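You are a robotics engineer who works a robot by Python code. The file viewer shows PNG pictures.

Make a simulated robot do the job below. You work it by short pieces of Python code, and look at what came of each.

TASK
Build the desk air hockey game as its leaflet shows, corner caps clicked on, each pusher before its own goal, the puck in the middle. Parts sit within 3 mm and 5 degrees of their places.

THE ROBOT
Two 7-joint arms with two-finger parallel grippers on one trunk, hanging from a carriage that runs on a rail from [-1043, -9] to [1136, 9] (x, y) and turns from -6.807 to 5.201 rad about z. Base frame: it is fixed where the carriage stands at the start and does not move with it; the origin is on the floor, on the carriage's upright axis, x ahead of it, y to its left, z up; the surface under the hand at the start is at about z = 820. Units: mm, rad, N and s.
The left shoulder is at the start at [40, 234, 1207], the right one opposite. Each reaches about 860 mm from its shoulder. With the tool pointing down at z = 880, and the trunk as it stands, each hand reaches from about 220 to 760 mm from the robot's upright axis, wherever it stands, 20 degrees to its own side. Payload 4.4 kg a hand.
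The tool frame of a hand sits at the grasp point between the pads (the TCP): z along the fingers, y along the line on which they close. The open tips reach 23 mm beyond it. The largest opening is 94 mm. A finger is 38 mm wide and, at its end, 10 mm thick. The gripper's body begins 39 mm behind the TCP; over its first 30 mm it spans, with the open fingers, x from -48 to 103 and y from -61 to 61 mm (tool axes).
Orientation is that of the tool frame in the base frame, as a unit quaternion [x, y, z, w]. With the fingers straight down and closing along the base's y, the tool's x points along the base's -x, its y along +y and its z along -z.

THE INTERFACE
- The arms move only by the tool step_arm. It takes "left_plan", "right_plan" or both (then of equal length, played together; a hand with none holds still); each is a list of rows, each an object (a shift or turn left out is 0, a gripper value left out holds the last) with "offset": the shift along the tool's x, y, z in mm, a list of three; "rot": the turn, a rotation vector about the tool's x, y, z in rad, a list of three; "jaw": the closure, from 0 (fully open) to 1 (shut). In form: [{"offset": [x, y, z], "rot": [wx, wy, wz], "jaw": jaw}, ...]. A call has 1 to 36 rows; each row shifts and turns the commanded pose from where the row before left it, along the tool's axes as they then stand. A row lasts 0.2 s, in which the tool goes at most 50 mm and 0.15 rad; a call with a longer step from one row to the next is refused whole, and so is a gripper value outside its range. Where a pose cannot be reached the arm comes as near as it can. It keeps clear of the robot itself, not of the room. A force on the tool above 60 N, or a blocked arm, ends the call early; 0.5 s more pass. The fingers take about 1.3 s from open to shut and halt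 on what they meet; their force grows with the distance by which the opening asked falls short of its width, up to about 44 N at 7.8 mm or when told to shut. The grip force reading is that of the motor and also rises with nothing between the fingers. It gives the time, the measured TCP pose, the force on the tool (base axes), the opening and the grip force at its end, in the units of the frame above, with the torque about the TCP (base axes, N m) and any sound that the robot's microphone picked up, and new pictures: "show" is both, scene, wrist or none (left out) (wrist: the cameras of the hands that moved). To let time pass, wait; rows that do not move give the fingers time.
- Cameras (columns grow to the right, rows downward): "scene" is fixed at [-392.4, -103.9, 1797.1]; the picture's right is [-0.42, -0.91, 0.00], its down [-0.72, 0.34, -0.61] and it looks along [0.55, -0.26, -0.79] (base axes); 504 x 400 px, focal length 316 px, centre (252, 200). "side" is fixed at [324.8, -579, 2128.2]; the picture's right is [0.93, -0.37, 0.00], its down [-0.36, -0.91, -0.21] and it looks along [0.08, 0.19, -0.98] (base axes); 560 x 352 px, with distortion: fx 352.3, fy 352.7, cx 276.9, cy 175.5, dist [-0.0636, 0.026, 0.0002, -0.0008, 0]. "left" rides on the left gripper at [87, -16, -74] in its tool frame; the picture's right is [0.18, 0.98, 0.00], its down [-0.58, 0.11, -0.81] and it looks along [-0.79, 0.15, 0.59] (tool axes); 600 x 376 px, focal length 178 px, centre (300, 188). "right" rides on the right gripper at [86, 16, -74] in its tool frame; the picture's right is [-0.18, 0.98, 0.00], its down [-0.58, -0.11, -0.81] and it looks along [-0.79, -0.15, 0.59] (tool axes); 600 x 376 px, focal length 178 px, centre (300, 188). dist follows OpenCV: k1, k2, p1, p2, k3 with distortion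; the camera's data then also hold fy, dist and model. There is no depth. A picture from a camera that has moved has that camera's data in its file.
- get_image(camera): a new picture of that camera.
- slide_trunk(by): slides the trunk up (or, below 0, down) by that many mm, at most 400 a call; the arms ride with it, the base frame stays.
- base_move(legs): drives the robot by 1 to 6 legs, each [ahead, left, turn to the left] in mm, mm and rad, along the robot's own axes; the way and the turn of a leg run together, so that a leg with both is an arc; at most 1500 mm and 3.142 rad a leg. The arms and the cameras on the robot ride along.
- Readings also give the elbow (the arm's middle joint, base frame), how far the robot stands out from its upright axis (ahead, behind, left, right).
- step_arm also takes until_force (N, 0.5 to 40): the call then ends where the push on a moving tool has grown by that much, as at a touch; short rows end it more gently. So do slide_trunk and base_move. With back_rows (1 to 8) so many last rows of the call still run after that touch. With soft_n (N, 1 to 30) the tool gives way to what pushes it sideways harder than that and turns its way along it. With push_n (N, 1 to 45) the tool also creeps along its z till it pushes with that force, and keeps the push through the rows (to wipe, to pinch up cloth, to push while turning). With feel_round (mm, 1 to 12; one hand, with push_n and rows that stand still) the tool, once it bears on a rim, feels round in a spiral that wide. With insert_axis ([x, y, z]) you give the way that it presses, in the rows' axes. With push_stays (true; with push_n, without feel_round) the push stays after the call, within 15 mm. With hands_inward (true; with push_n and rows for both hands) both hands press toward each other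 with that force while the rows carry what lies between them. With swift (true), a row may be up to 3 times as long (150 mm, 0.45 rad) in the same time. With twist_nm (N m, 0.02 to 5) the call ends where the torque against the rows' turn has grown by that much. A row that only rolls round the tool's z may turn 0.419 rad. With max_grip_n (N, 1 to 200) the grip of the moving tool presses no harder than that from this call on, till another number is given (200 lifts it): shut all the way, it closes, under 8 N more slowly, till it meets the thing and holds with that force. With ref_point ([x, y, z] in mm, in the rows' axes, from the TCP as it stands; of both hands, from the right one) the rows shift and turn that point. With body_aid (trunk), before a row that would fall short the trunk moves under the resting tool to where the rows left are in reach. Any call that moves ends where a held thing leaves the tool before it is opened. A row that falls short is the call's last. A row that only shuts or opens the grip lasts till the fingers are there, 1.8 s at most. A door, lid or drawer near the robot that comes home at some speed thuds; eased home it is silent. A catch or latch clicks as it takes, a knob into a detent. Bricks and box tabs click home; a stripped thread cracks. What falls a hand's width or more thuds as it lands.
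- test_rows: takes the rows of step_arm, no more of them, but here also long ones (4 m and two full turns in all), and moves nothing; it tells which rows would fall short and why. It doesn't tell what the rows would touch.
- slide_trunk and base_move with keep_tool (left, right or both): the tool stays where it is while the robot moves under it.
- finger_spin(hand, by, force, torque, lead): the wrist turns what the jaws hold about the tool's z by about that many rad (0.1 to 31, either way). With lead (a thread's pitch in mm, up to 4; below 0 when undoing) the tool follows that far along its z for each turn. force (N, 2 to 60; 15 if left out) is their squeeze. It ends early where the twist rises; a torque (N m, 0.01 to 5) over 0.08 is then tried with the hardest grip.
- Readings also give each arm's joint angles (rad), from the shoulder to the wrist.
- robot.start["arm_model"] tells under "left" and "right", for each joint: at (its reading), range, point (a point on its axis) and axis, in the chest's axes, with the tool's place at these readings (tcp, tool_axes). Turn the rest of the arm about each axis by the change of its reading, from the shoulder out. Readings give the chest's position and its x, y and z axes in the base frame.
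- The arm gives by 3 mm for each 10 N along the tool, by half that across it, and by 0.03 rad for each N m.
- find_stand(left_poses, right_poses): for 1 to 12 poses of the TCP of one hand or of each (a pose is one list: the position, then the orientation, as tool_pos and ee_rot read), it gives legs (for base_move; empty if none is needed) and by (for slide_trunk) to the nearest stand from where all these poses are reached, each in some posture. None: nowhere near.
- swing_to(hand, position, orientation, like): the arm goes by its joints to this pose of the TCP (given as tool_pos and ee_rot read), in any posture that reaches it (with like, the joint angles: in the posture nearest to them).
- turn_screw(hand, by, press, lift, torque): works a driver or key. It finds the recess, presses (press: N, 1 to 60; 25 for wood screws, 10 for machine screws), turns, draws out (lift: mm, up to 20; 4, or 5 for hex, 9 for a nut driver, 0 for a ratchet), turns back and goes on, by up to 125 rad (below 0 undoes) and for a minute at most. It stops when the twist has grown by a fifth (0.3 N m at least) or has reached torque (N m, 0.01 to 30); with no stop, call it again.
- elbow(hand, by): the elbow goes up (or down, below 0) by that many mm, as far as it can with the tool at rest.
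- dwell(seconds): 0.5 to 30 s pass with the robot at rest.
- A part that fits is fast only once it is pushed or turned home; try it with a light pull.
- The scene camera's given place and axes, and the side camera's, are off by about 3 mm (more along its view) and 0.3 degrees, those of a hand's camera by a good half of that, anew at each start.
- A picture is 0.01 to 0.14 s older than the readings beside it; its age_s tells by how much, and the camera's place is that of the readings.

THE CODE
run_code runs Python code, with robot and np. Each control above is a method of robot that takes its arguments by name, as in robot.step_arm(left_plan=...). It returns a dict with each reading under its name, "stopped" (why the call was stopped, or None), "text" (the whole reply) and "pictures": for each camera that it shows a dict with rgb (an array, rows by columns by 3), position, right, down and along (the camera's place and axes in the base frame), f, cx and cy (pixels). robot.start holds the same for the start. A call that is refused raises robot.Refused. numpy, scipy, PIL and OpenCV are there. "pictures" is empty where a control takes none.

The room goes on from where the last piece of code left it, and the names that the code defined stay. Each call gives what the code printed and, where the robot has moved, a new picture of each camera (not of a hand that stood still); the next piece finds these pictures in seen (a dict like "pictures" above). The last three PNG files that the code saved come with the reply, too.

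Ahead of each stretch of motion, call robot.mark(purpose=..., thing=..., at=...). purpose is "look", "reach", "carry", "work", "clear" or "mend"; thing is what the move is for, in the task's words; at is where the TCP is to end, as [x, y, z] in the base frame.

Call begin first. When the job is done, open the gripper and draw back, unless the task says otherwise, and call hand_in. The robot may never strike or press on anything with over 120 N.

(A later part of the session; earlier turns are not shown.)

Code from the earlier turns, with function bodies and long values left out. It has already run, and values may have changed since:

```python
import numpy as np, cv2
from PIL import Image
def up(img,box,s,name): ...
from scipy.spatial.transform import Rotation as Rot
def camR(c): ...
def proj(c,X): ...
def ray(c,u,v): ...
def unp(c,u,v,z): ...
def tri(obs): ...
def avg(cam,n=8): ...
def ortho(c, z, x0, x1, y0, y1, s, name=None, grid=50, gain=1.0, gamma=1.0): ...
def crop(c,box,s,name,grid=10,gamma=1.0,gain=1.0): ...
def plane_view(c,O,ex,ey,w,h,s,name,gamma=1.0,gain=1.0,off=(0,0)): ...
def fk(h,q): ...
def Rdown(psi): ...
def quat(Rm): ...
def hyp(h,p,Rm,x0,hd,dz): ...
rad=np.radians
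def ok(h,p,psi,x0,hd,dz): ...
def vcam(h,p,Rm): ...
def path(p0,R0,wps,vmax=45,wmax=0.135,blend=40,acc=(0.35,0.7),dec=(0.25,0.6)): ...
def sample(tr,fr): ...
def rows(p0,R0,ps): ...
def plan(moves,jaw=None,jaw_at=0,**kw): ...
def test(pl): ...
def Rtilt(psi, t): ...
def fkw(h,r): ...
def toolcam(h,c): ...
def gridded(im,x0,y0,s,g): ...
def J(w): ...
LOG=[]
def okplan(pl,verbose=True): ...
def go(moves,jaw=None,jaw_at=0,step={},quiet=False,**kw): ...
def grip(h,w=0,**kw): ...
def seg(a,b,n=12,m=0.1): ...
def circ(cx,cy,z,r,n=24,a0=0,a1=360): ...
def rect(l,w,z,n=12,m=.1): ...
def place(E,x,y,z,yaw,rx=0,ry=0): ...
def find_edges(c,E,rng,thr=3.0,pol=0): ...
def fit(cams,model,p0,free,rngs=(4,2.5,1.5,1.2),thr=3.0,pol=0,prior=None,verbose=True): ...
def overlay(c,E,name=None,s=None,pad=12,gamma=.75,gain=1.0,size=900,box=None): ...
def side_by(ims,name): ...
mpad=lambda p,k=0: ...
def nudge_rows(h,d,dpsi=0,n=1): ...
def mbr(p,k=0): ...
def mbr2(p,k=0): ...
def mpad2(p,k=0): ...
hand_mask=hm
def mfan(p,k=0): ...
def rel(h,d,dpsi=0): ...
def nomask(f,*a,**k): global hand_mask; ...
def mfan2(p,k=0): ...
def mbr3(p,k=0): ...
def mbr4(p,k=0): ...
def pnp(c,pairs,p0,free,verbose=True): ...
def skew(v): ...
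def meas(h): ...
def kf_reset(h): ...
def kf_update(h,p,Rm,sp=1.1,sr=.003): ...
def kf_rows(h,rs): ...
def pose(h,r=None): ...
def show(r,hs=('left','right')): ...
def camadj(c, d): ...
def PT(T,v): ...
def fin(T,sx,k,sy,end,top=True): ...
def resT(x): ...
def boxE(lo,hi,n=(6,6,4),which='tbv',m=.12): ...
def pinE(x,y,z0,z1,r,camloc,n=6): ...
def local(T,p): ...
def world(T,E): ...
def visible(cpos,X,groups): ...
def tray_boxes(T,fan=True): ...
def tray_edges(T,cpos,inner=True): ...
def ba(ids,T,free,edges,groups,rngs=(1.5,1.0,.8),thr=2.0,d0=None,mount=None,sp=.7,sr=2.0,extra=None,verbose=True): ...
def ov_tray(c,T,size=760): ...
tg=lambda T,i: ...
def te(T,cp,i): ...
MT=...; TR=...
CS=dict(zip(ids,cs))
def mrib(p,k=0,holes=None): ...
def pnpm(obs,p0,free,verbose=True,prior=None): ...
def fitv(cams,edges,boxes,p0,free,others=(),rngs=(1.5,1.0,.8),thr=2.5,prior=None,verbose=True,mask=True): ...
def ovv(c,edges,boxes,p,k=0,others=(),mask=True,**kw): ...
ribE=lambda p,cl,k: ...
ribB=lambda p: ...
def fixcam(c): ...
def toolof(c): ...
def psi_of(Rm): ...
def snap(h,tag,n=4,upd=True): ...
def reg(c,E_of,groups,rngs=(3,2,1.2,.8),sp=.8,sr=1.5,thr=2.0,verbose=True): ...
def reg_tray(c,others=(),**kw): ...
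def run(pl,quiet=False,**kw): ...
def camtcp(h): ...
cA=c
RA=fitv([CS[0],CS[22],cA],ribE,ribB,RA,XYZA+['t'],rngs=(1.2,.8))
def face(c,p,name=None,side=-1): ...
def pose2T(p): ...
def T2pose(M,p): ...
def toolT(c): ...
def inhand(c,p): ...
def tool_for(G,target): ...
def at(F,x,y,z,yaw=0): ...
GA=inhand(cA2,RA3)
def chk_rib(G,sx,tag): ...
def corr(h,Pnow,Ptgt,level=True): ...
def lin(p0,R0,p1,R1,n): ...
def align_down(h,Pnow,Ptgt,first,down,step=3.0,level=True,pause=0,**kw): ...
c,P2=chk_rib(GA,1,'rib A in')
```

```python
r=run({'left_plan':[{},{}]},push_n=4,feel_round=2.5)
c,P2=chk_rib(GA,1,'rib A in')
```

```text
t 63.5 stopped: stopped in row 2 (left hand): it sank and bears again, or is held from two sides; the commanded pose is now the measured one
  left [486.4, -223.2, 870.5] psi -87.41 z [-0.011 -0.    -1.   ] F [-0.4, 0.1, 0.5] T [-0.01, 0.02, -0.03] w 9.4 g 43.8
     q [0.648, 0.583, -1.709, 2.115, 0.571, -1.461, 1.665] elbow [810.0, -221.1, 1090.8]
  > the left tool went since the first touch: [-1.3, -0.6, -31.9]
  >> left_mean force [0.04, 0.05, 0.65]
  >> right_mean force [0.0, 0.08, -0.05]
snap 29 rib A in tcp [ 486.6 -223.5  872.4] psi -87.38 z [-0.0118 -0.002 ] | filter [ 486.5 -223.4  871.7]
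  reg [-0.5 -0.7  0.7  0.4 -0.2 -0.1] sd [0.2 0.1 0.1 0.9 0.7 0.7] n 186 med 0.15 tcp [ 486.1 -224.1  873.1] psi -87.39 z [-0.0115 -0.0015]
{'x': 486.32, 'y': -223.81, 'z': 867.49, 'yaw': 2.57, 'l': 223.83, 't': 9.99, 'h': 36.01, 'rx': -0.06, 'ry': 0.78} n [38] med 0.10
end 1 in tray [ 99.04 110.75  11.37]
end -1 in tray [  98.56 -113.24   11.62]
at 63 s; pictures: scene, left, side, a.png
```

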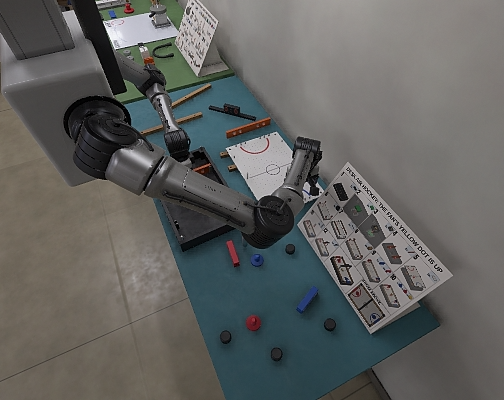

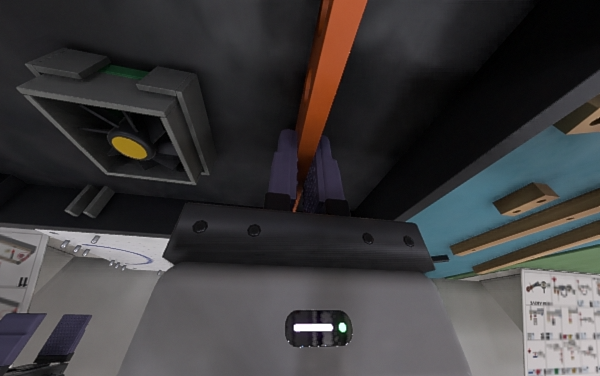

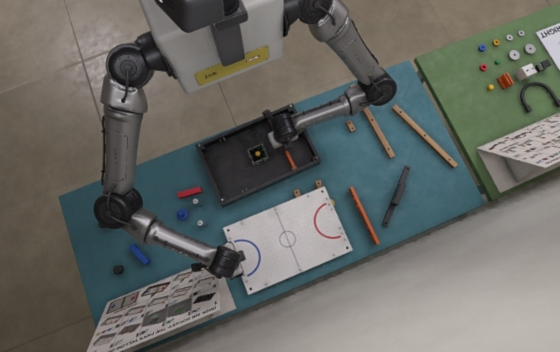

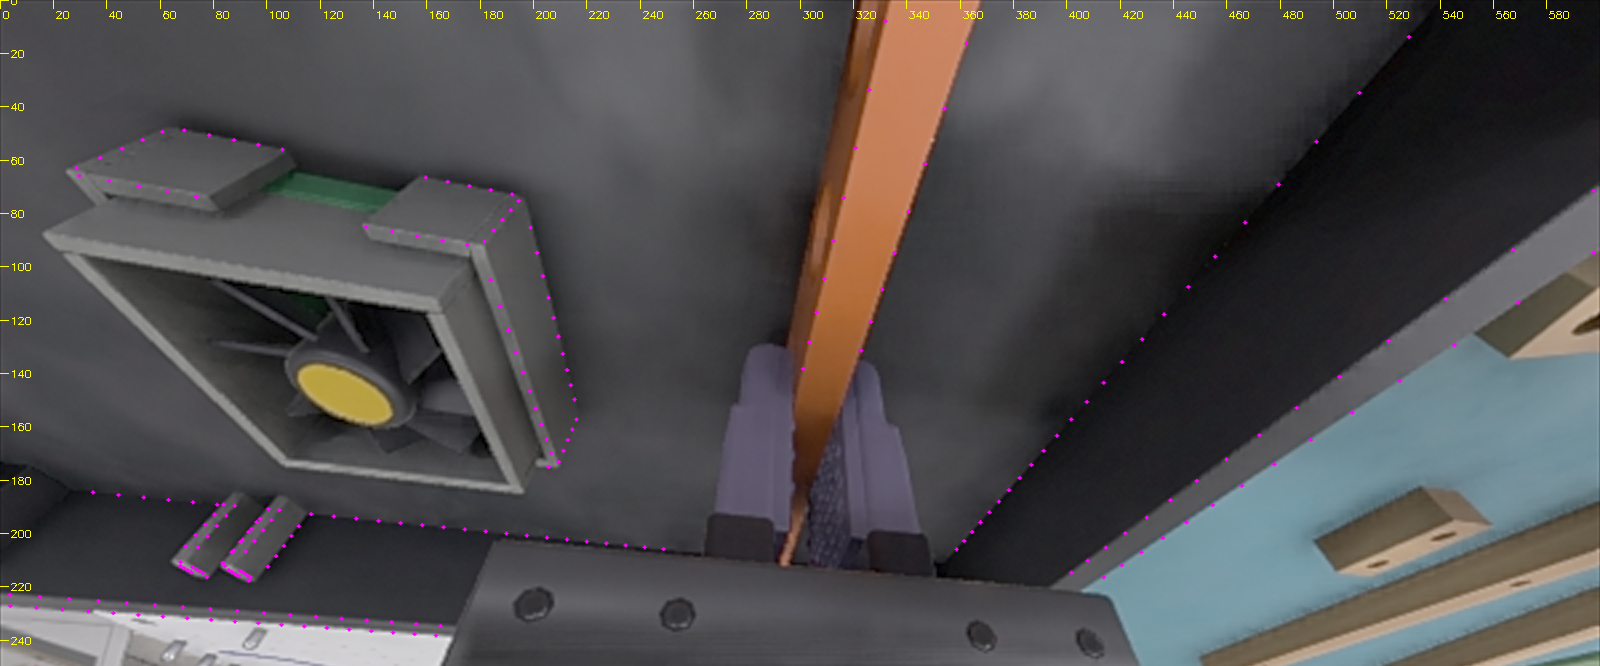

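```python
L1c=fixcam(LOG[2])
RB=dict(RA,x=661,y=-580,yaw=1.3,z=855.5)
side_by([ovv(L1c,ribE,ribB,RB,size=800),ovv(CS[22],ribE,ribB,RB,size=500),ovv(CS[0],ribE,ribB,RB,size=500)],'a.png')
```

```text
at 63 s; pictures: a.png
```

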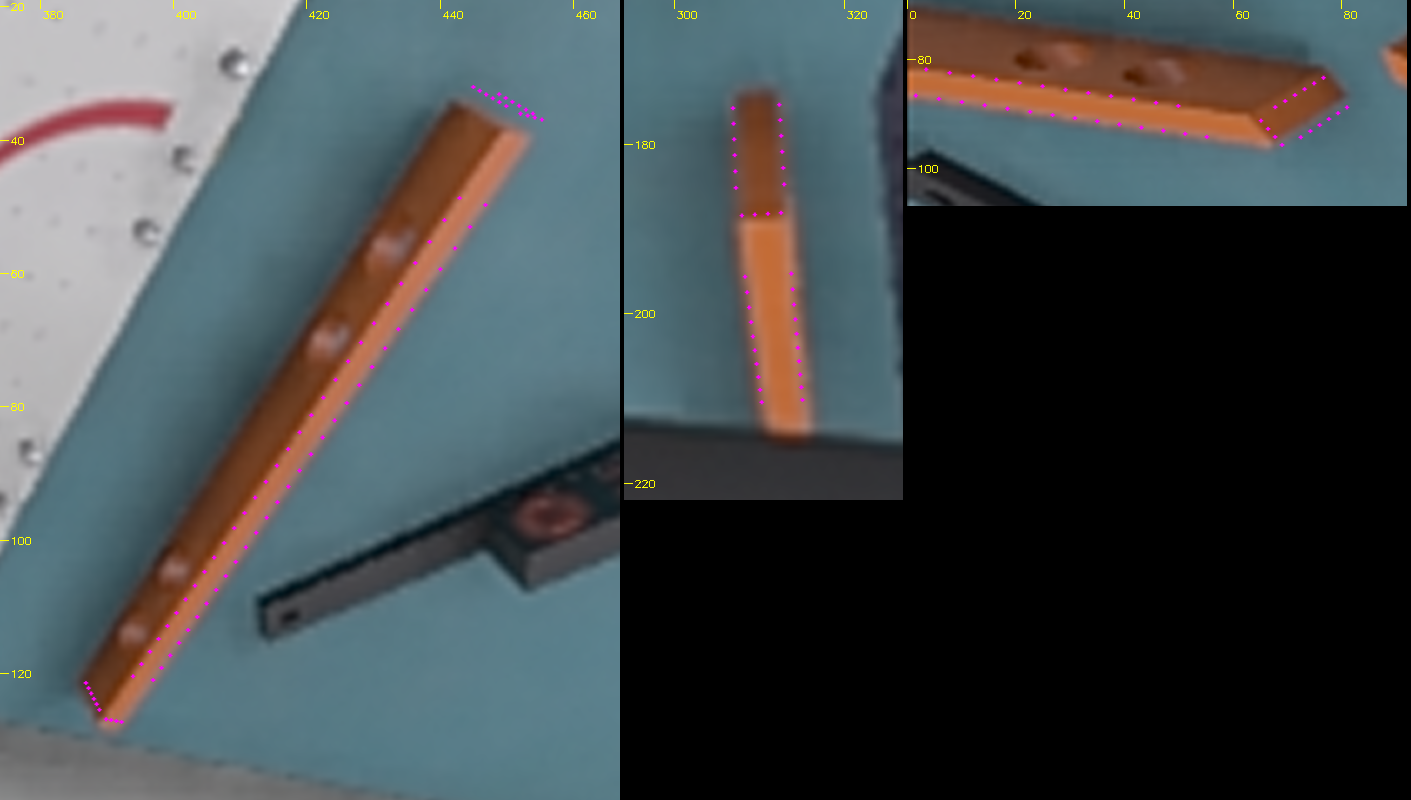

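```python
RB=fitv([L1c,CS[22],CS[0]],ribE,ribB,dict(RB,y=-582),['x','y','yaw'],rngs=(2.5,1.5,1))
p,_=pose('left')
robot.mark(purpose='clear',thing='first rib',at=[p[0],p[1],930])
r=run({'left_plan':[{'jaw':J(32)}]},quiet=True)
RBr=Rdown(rad(RB['yaw']-90))
robot.mark(purpose='reach',thing='second rib',at=[RB['x'],RB['y'],861])
r=go({'left':[([p[0],p[1],945],Rdown(rad(-87.4))),([RB['x'],RB['y'],935],RBr),([RB['x'],RB['y'],861],None)]},blend=28)
c=snap('left','at rib B');cB=c
RB2=fitv([c],ribE,ribB,RB,['x','yaw'],rngs=(5,3,1.5,1))
ovv(c,ribE,ribB,RB2,pad=60,name='a.png')
Image.fromarray(np.vstack([face(cA,RA),face(cB,RB2)])).save('b.png')
```

```text
{'x': 661.48, 'y': -584.34, 'z': 855.5, 'yaw': 1.32, 'l': 223.83, 't': 9.99, 'h': 36.01} n [86, 34, 40] med 0.21
t 67.4 stopped: None
  left [662.1, -583.2, 859.5] psi -88.38 z [ 0.  0. -1.] F [-0.3, 0.1, 0.6] T [0.04, -0.02, 0.02] w 32.7 g 0.1
     q [0.969, 0.485, -1.433, 0.977, 1.199, -1.157, 0.536] elbow [779.6, -315.6, 1163.5]
  off aim left [ 0.6  1.1 -1.5] [0.  0.  0.3]
snap 30 at rib B tcp [ 660.7 -585.5  860.6] psi -88.47 z [ 0.0008 -0.0001] | filter [ 661.5 -584.4  860.5]
{'x': 660.17, 'y': -584.34, 'z': 855.5, 'yaw': 1.16, 'l': 223.83, 't': 9.99, 'h': 36.01} n [42] med 0.27
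at 67 s; pictures: scene, left, side, a.png, b.png
```

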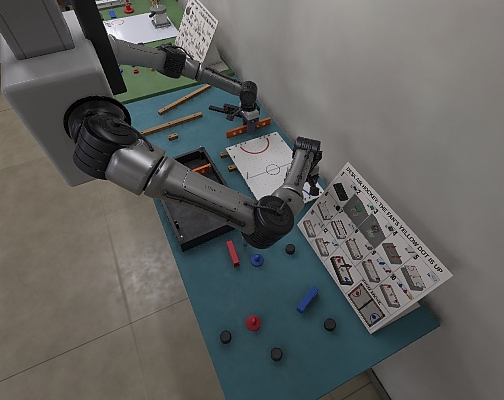

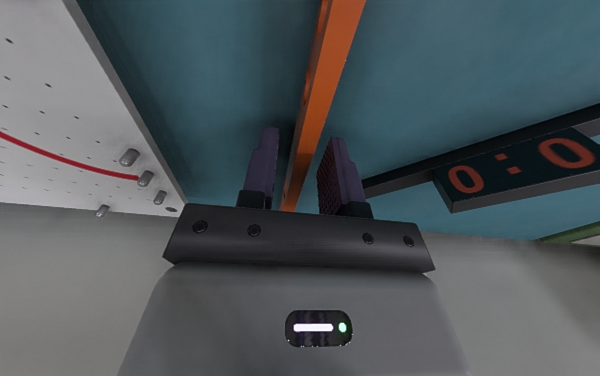

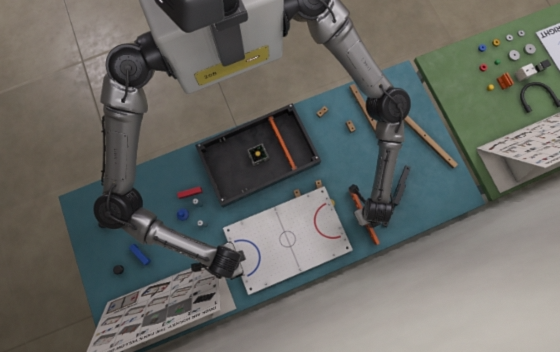

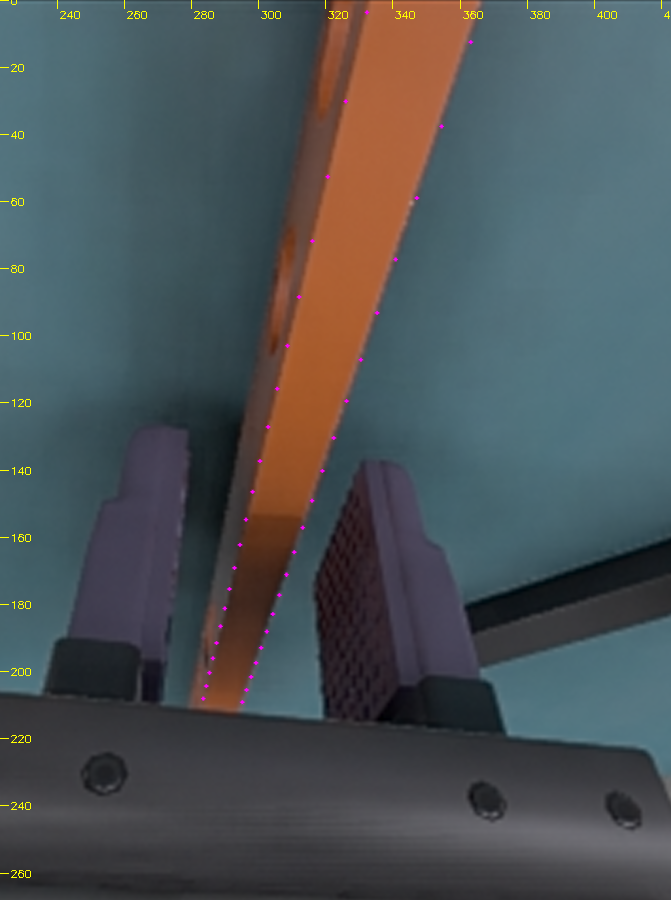

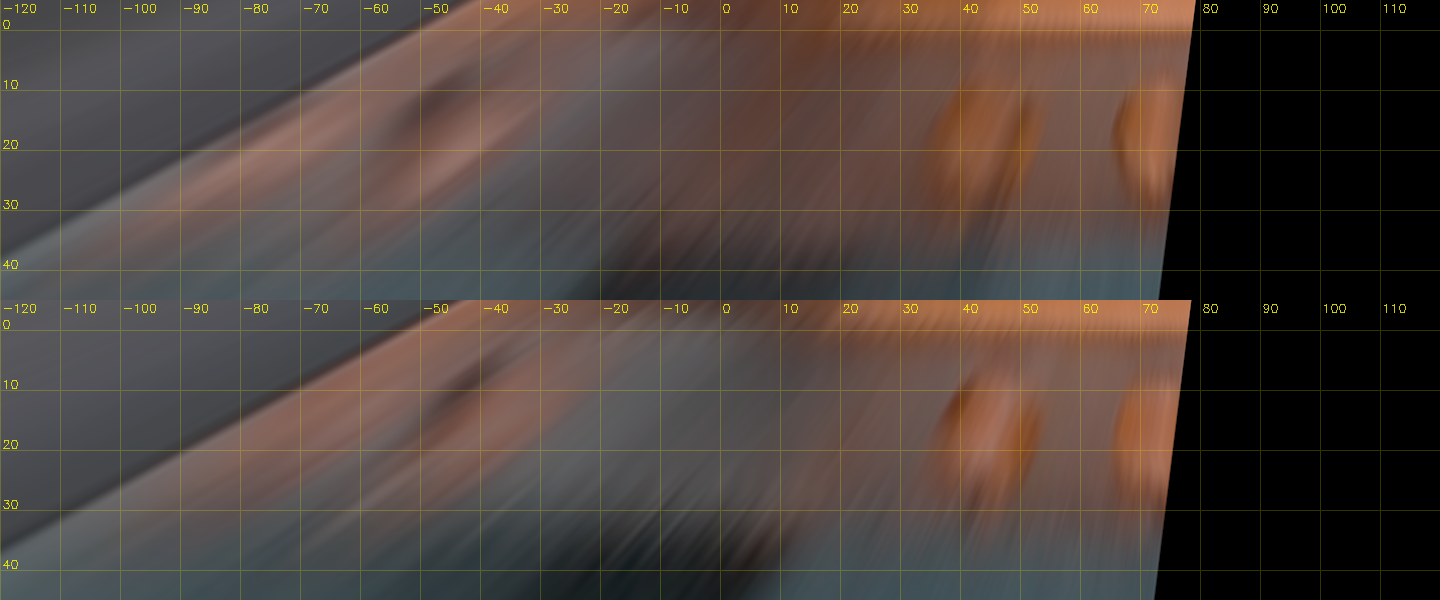

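```python
r=run({'left_plan':[{'jaw':1.0}]},max_grip_n=40)
c=snap('left','rib B held')
RB3=nomask(fitv,[c],ribE,ribB,dict(RB2,y=RB2['y']-.3),['x','yaw'],rngs=(2,1.2,.8));GB=inhand(c,RB3);print(GB.round(3))
tp,tR=tool_for(GB,at(TR,-99.5,0,55+36+6));p,_=pose('left')
robot.mark(purpose='carry',thing='second rib',at=[round(tp[0],1),round(tp[1],1),873])
r=go({'left':[([p[0],p[1],962],None),([tp[0],tp[1],958],tR),(tp,None)]},blend=24)
c,P2=chk_rib(GB,-1,'rib B over slot')
```

```text
t 68.4 stopped: None
  left [662.1, -583.4, 859.7] psi -88.38 z [ 0.  0. -1.] F [0.8, 0.1, 0.5] T [0.07, -0.03, 0.0] w 9.7 g 43.7
     q [0.969, 0.485, -1.435, 0.979, 1.199, -1.157, 0.538] elbow [779.6, -315.6, 1163.5]
  >> left_mean force [0.03, -0.07, 0.22]
  >> right_mean force [0.08, -0.09, 0.05]
  off aim left [ 0.6  1.  -0.8] [-0.02 -0.    0.22]
snap 31 rib B held tcp [ 660.7 -585.8  860.8] psi -88.47 z [ 0.0012 -0.0008] | filter [ 661.5 -584.5  860.4]
{'x': 660.51, 'y': -584.64, 'z': 855.5, 'yaw': 1.24, 'l': 223.83, 't': 9.99, 'h': 36.01} n [31] med 0.28
[[-5.000e-03  1.000e+00 -1.000e-03  1.169e+00]
 [ 1.000e+00  5.000e-03  1.000e-03 -1.610e-01]
 [ 1.000e-03 -1.000e-03 -1.000e+00  5.294e+00]
 [ 0.000e+00  0.000e+00  0.000e+00  1.000e+00]]
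t 72.3 stopped: None
  left [289.5, -233.7, 922.6] psi -87.49 z [ 0.004 -0.001 -1.   ] F [0.3, 0.0, -0.9] T [-0.01, -0.04, -0.01] w 9.7 g 44.3
     q [0.764, 0.024, -1.709, 1.829, 0.752, -1.649, 1.852] elbow [611.9, -285.2, 1083.1]
  off aim left [ 1.6 -0.6  0.3] [-0.03 -0.18 -0.47]
snap 32 rib B over slot tcp [ 288.1 -234.2  923.6] psi -87.45 z [ 0.0053 -0.0019] | filter [ 288.5 -233.4  922.7]
  reg [ 1.4  0.2  1.1 -0.3  3.   0.3] sd [0.2 0.2 0.2 0.9 0.5 0.7] n 275 med 0.14 tcp [ 289.3 -234.1  924.7] psi -87.44 z [ 0.0022 -0.0022]
{'x': 289.21, 'y': -232.91, 'z': 919.35, 'yaw': 2.42, 'l': 223.83, 't': 9.99, 'h': 36.01, 'rx': -0.08, 'ry': -0.06} n [37] med 0.26
end 1 in tray [-97.46 110.91  63.2 ]
end -1 in tray [ -98.53 -113.09   63.51]
at 72 s; pictures: scene, left, side, a.png
```

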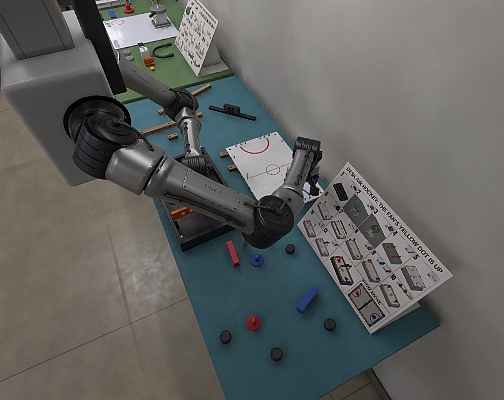

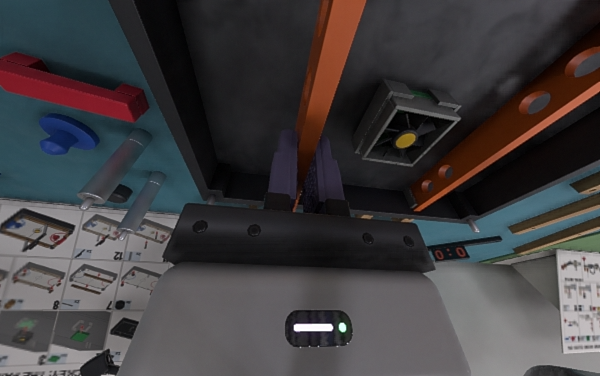

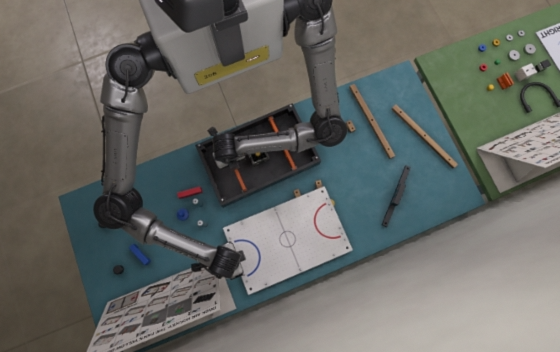

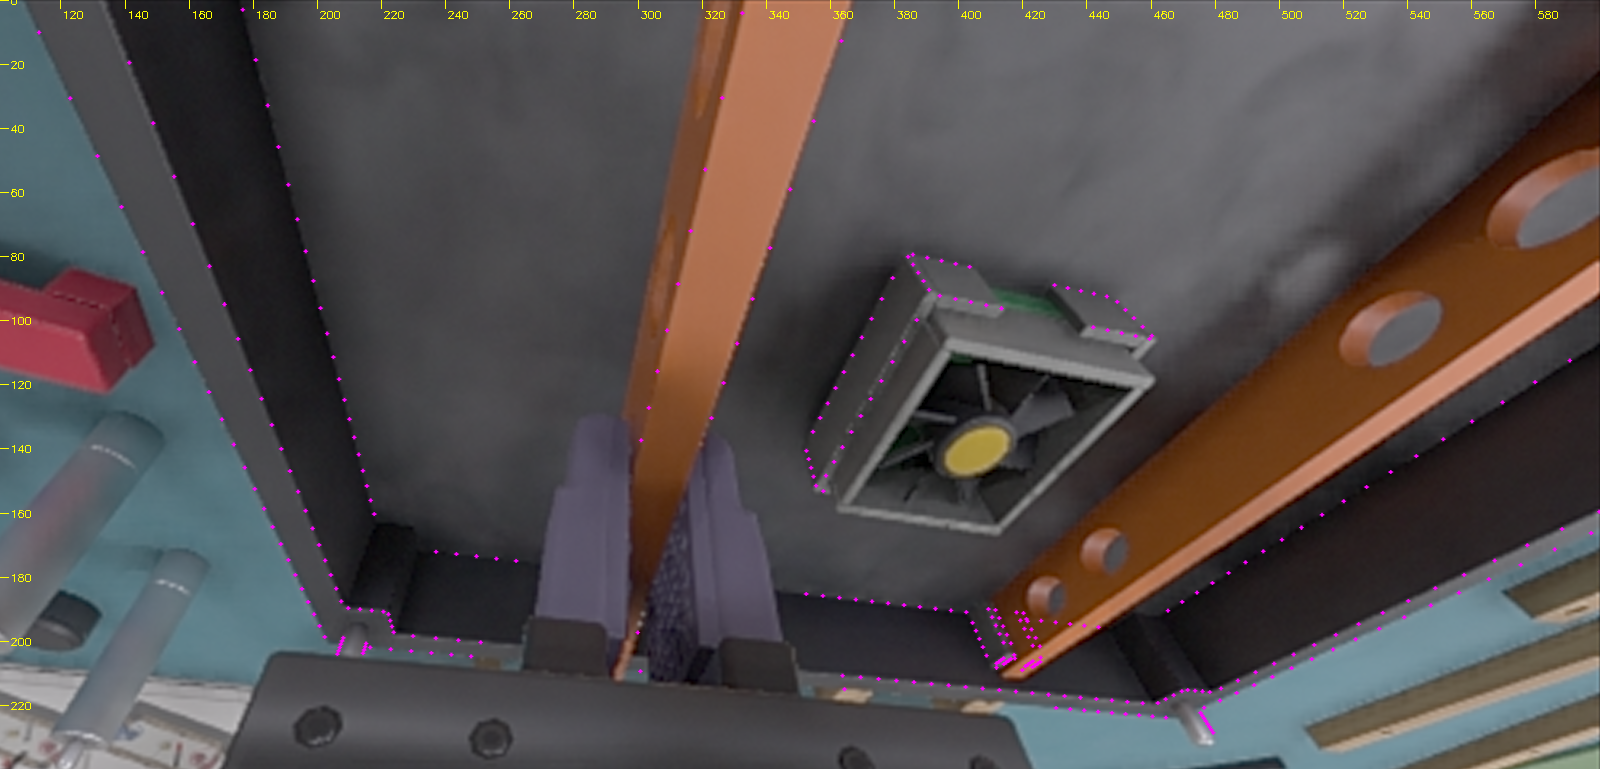

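```python
GB2=GA.copy();GB2[0,3]=GB[0,3];GB2[2,3]=5.5
def rib_now(c,G):
    P_=T2pose(toolT(c)@G,RA)
    for s in(1,-1):print('end',s,'in tray',local(TR,world(P_,np.array([[0,s*112,-36,1,0,0.]]))[0,:3]).round(2))
    return P_
P2=rib_now(c,GB2)
r=align_down('left',P2,at(TR,-99.5,0,0),3,47,step=4,level=False,until_force=2.5)
c0=snap('left','rib B in');c=reg_tray(c0,[(P2,ribB(P2))]);P2=rib_now(c,GB2)
```

```text
end 1 in tray [-97.3  110.88  62.88]
end -1 in tray [ -98.17 -113.12   63.42]
shift [-1.8   0.94 -3.  ] turn [0.   0.   0.22]
t 74.2 stopped: stopped in row 7 (left hand): the force on the tool changed by as much as was asked; the commanded pose now lies on the row's line, as far along as the tool got
  left [287.9, -230.6, 904.4] psi -86.92 z [ 0.003  0.    -1.   ] F [0.1, 0.3, 0.9] T [0.12, 0.04, 0.04] w 9.7 g 44.2
     q [0.738, 0.023, -1.723, 1.784, 0.726, -1.614, 1.84] elbow [611.4, -278.5, 1075.2]
snap 33 rib B in tcp [ 286.6 -233.4  905.3] psi -86.80 z [ 0.0025 -0.0006] | filter [ 287.1 -232.4  905. ]
  reg [ 0.8  1.   1.3  0.1  2.  -1.5] sd [0.2 0.2 0.2 0.9 0.5 0.7] n 224 med 0.13 tcp [ 287.1 -232.4  906.5] psi -86.88 z [ 0.0005 -0.0006]
end 1 in tray [-100.53  112.69   44.93]
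end -1 in tray [ -99.23 -111.31   45.09]
at 74 s; pictures: scene, left, side
```

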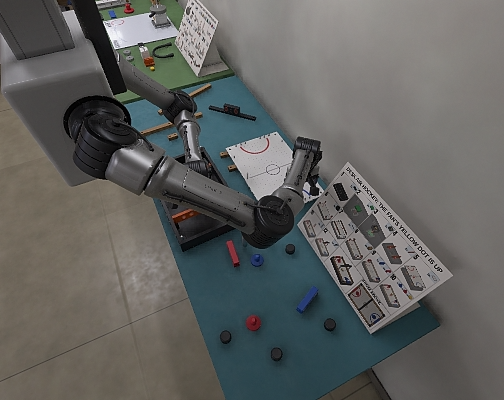

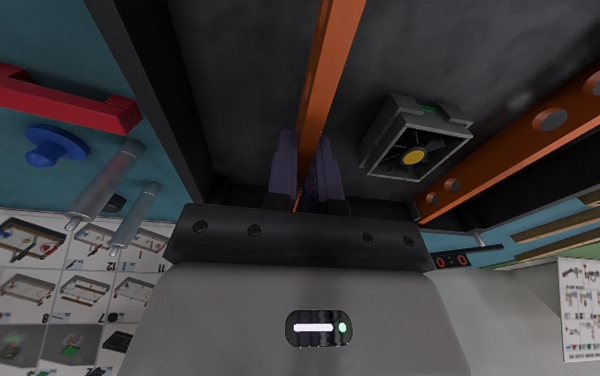

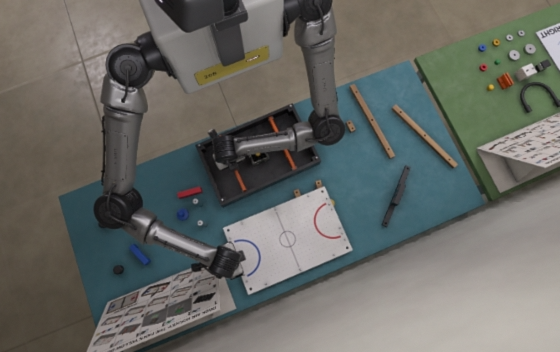

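```python
r=run({'left_plan':[{},{}]},push_n=4,feel_round=2.5)
c0=snap('left','rib B in');P2=T2pose(toolT(c0)@GB2,RA);c=reg_tray(c0,[(P2,ribB(P2))]);P2=rib_now(c,GB2)
```

```text
t 83.3 stopped: stopped in row 2 (left hand): it sank and bears again, or is held from two sides; the commanded pose is now the measured one
  left [287.6, -232.2, 872.1] psi -87.49 z [ 0.007  0.002 -1.   ] F [1.0, 0.0, 0.5] T [0.02, 0.03, -0.01] w 9.6 g 43.7
     q [0.702, 0.023, -1.742, 1.702, 0.688, -1.552, 1.789] elbow [608.5, -271.3, 1067.6]
  > the left tool went since the first touch: [-0.5, -0.4, -32.0]
  >> left_mean force [-0.2, -0.09, 1.19]
  >> right_mean force [0.0, 0.09, -0.02]
snap 34 rib B in tcp [ 286.9 -232.3  873.4] psi -87.46 z [ 0.0069 -0.0006] | filter [ 287.2 -232.3  872.9]
  reg [ 1.  -0.1  1.1 -0.6  2.3 -0.8] sd [0.1 0.1 0.1 1.  0.5 0.8] n 185 med 0.15 tcp [ 287.7 -232.5  874.5] psi -87.50 z [ 0.0047 -0.0012]
end 1 in tray [-98.62 112.55  12.8 ]
end -1 in tray [ -99.73 -111.45   13.14]
at 83 s; pictures: scene, left, side
```

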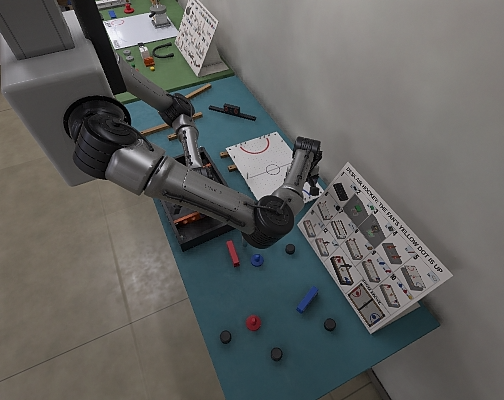

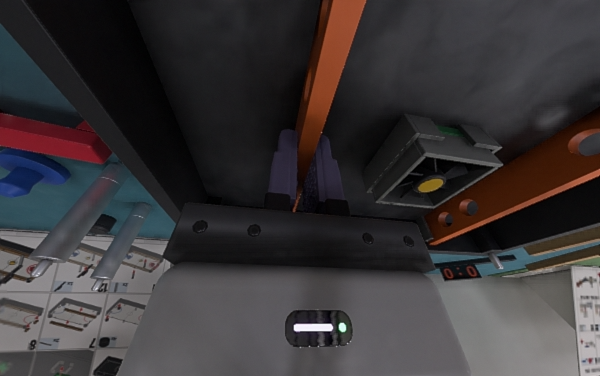

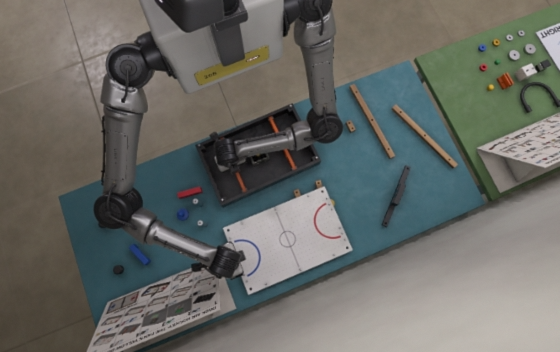

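```python
p,_=pose('left')
robot.mark(purpose='clear',thing='second rib',at=[p[0],p[1],945])
r=run({'left_plan':[{'jaw':J(40)}]},quiet=True)
robot.mark(purpose='reach',thing='deck',at=[560,-553,935])
r=go({'left':[([p[0],p[1],950],Rdown(rad(-87.4))),([560,-553,950],Rdown(rad(-179.4))),([560,-553,935],None)]},jaw={'left':J(84)},jaw_at=5,blend=30)
c=snap('left','over deck end');cLd=c
ortho(CS[21],854,160,300,-690,-420,5,'a.png',grid=10,gamma=1)
ortho(cLd,854,440,590,-690,-420,5,'b.png',grid=10,gamma=1)
```

```text
t 87.9 stopped: None
  left [558.7, -552.6, 934.8] psi -179.66 z [ 0.002 -0.002 -1.   ] F [0.6, 0.7, 0.4] T [0.0, 0.01, -0.02] w 84.3 g 0.2
     q [1.206, 0.478, -1.738, 1.351, 1.306, -1.182, -0.635] elbow [778.0, -348.6, 1228.7]
  off aim left [-1.3  0.4 -0.2] [-0.11 -0.11 -0.25]
snap 35 over deck end tcp [ 556.7 -552.   936.5] psi -179.59 z [ 0.001 -0.002] | filter [ 558.3 -552.8  935.7]
at 88 s; pictures: scene, left, side, a.png, b.png
```

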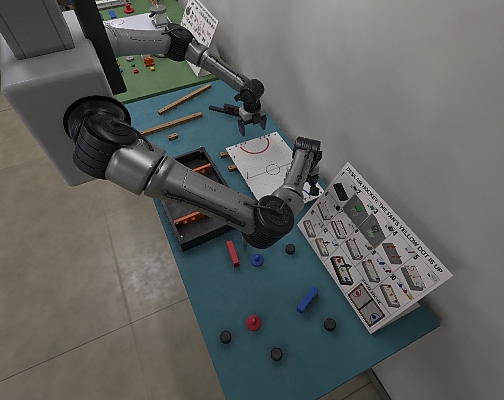

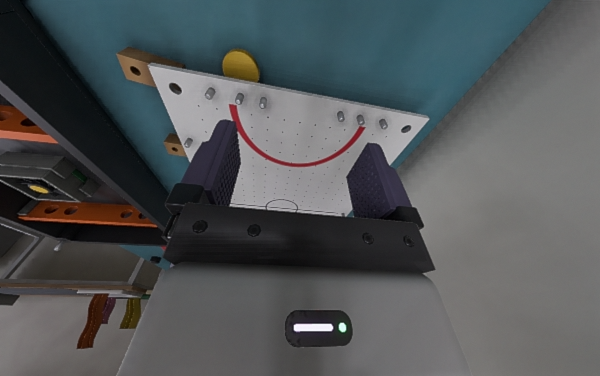

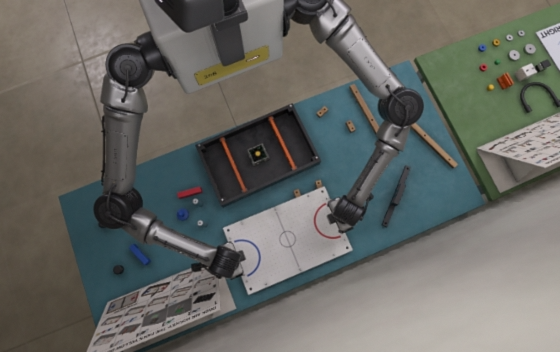

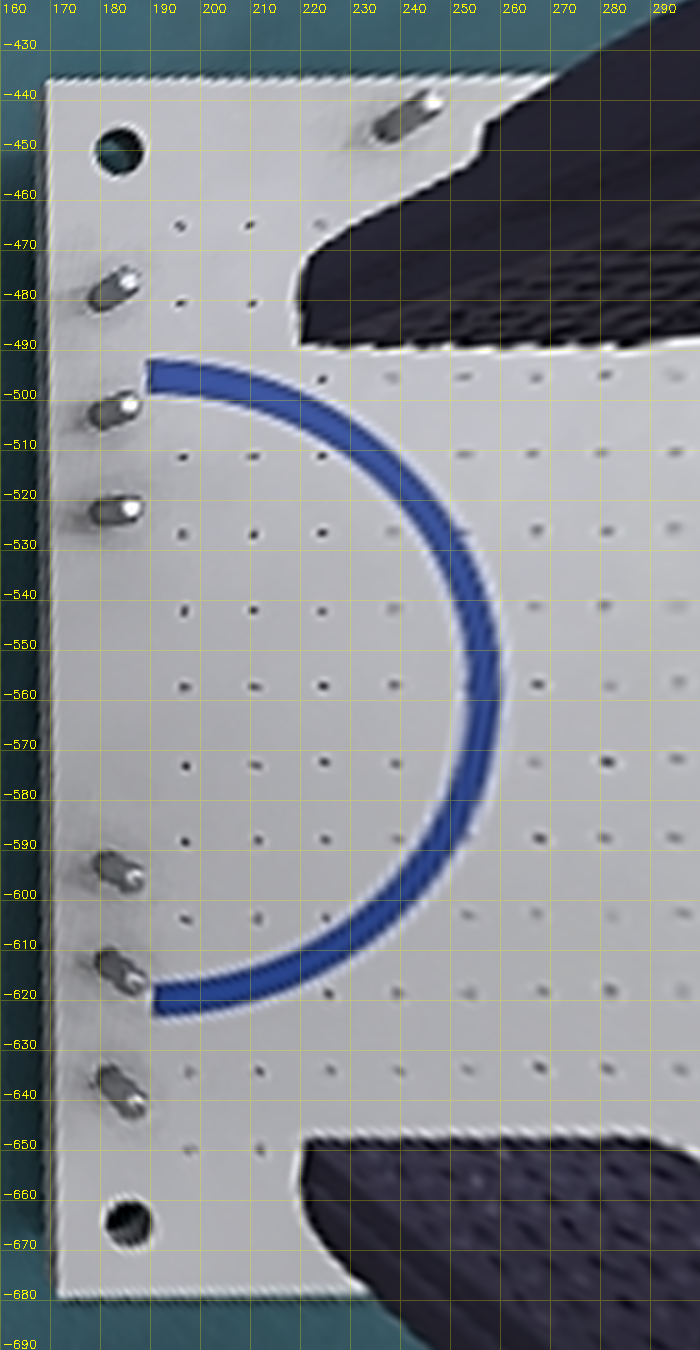

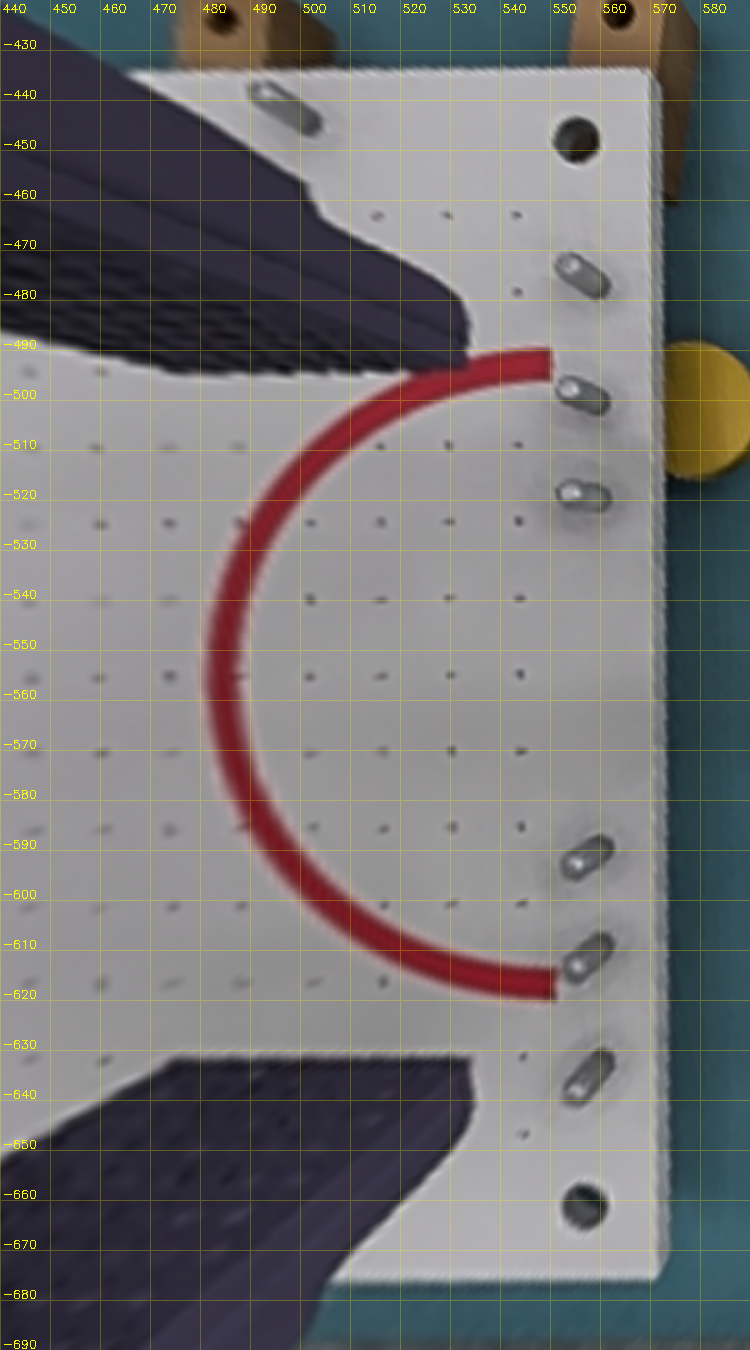

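```python
DK=dict(x=369.8,y=-556.3,z=849.4,yaw=0.45,rx=0,ry=0,L=399,W=249,th=5,hx=184.6,hy=110,hr=4.9,ex=188,y1=36.6,y2=56.6,y3=81,pr=3,ph=10,sx=130,sy=116,tp=40,ax=179.5,r1=60.7,r2=67.3,cr=27)
def deck_pins(D):
    o=[]
    for s in(1,-1):
        for q in(1,-1):
            o+=[(s*D['ex'],q*D[k],D['ph']) for k in('y1','y2','y3')]+[(s*D['sx'],q*D['sy'],D['ph'])]
        o.append((0,s*D['sy'],D['tp']))
    return o
def deck_edges(D,cp,pins=True,holes=True,outline=True):
    cl=local(D,cp);E=[]
    if outline:E.append(boxE([-D['L']/2,-D['W']/2,-D['th']],[D['L']/2,D['W']/2,0],(50,36,0),'t',.02))
    for s in(1,-1):
        a0=90 if s>0 else -90
        for r in(D['r1'],D['r2']):E.append(circ(s*D['ax'],0,0,r,40,a0+4,a0+179))
        if holes:
            for q in(1,-1):E.append(circ(s*D['hx'],q*D['hy'],0,D['hr'],16))
    if pins:
        for x,y,h in deck_pins(D):E.append(pinE(x,y,1,h-2,D['pr'],cl,5 if h<20 else 12))
    return world(D,np.vstack(E))
def deck_boxes(D):
    r=D['pr']*.68;return [([-D['L']/2,-D['W']/2,-D['th']],[D['L']/2,D['W']/2,0])]+[([x-r,y-r,0],[x+r,y+r,h]) for x,y,h in deck_pins(D)]
def ov_deck(c,D,size=1000,groups=(),box=None,**kw):
    E=deck_edges(D,c['position'],**kw);E=E[visible(c['position'],E[:,:3],[(D,deck_boxes(D))]+list(groups))];E=E[hand_mask(c,proj(c,E[:,:3]))]
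    return overlay(c,E,size=size,gamma=1,box=box)
idd=[1,2,3,4,21,35,30,0]
dg=lambda D,i:[(D,deck_boxes(D)),(TR,tray_boxes(TR))]
D1_,dd,M_,cs,ob=ba(idd,DK,['x','y','z','yaw','ax','r1','r2'],lambda D,cp,i:deck_edges(D,cp,pins=False),dg,rngs=(3,2,1.5),mount=MT,sp=.6,sr=1.5,verbose=False)
D1_,dd,M_,cs,ob=ba(idd,D1_,['x','y','z','yaw','ax','r1','r2','L','W','hx','hr','ex','y1','y2','y3','pr','sx','sy'],lambda D,cp,i:deck_edges(D,cp),dg,rngs=(2,1.5,1,.8),mount=M_,d0=dd,sp=.6,sr=1.5)
Image.fromarray(ov_deck(cs[5],D1_,1600)).save('a.png');Image.fromarray(ov_deck(cs[1],D1_,1400)).save('b.png');Image.fromarray(ov_deck(cs[0],D1_,1200)).save('c.png')
```

```text
{'x': 370.1, 'y': -557.65, 'z': 850.96, 'yaw': 0.39, 'rx': 0.0, 'ry': 0.0, 'L': 400.47, 'W': 250.49, 'th': 5.0, 'hx': 185.14, 'hy': 110.0, 'hr': 4.54, 'ex': 188.98, 'y1': 36.09, 'y2': 56.15, 'y3': 80.22, 'pr': 2.94, 'ph': 10.0, 'sx': 130.1, 'sy': 114.16, 'tp': 40.0, 'ax': 174.46, 'r1': 59.36, 'r2': 65.73, 'cr': 27.0}
sd {'x': 0.42, 'y': 0.4, 'z': 1.25, 'yaw': 0.08, 'ax': 0.24, 'r1': 0.16, 'r2': 0.16, 'L': 0.36, 'W': 0.26, 'hx': 0.19, 'hr': 0.07, 'ex': 0.17, 'y1': 0.09, 'y2': 0.11, 'y3': 0.13, 'pr': 0.03, 'sx': 0.17, 'sy': 0.13}
1 right [ 0.  -0.3 -0.6 -0.   0.4  0.3] n 399 med 0.12 reading-cam [ 0.1 -0.4 -1.2]
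2 left [-0.1 -0.  -0.4  0.   0.7 -0.5] n 441 med 0.11 reading-cam [ 1.6  1.4 -0.5]
3 right [ 0.2 -0.4 -0.3  0.2  0.3 -1.1] n 465 med 0.12 reading-cam [ 0.4 -0.  -2.2]
4 right [-0.2  0.1  0.2  0.2  0.   1.1] n 473 med 0.11 reading-cam [-1.4 -0.1 -0.5]
21 right [-0.4  0.4  0.9  0.5 -0.5 -0.4] n 251 med 0.12 reading-cam [-0.4 -0.3  1.9]
35 left [ 0.5 -0.1  0.  -0.2 -1.1 -0.5] n 233 med 0.11 reading-cam [ 2.  -0.6 -1.7]
30 left [-0.2  0.   0.3 -0.2  0.1  0.5] n 107 med 0.09 reading-cam [ 1.4  2.3 -1.1]
0 left [ 0.4  0.3 -0.2  1.1 -0.6  1. ] n 29 med 0.09 reading-cam [ 1.9  1.6 -2.8]
mount [[ 1.34  0.49  1.48 -2.13  1.31 -2.29]
 [ 1.04 -0.33 -1.47 -0.67  1.12  0.72]] [0.5 0.5 1.2 1.1 1.4 1.5 0.6 0.5 1.2 1.  1.2 1.4]
at 88 s; pictures: a.png, b.png, c.png
```

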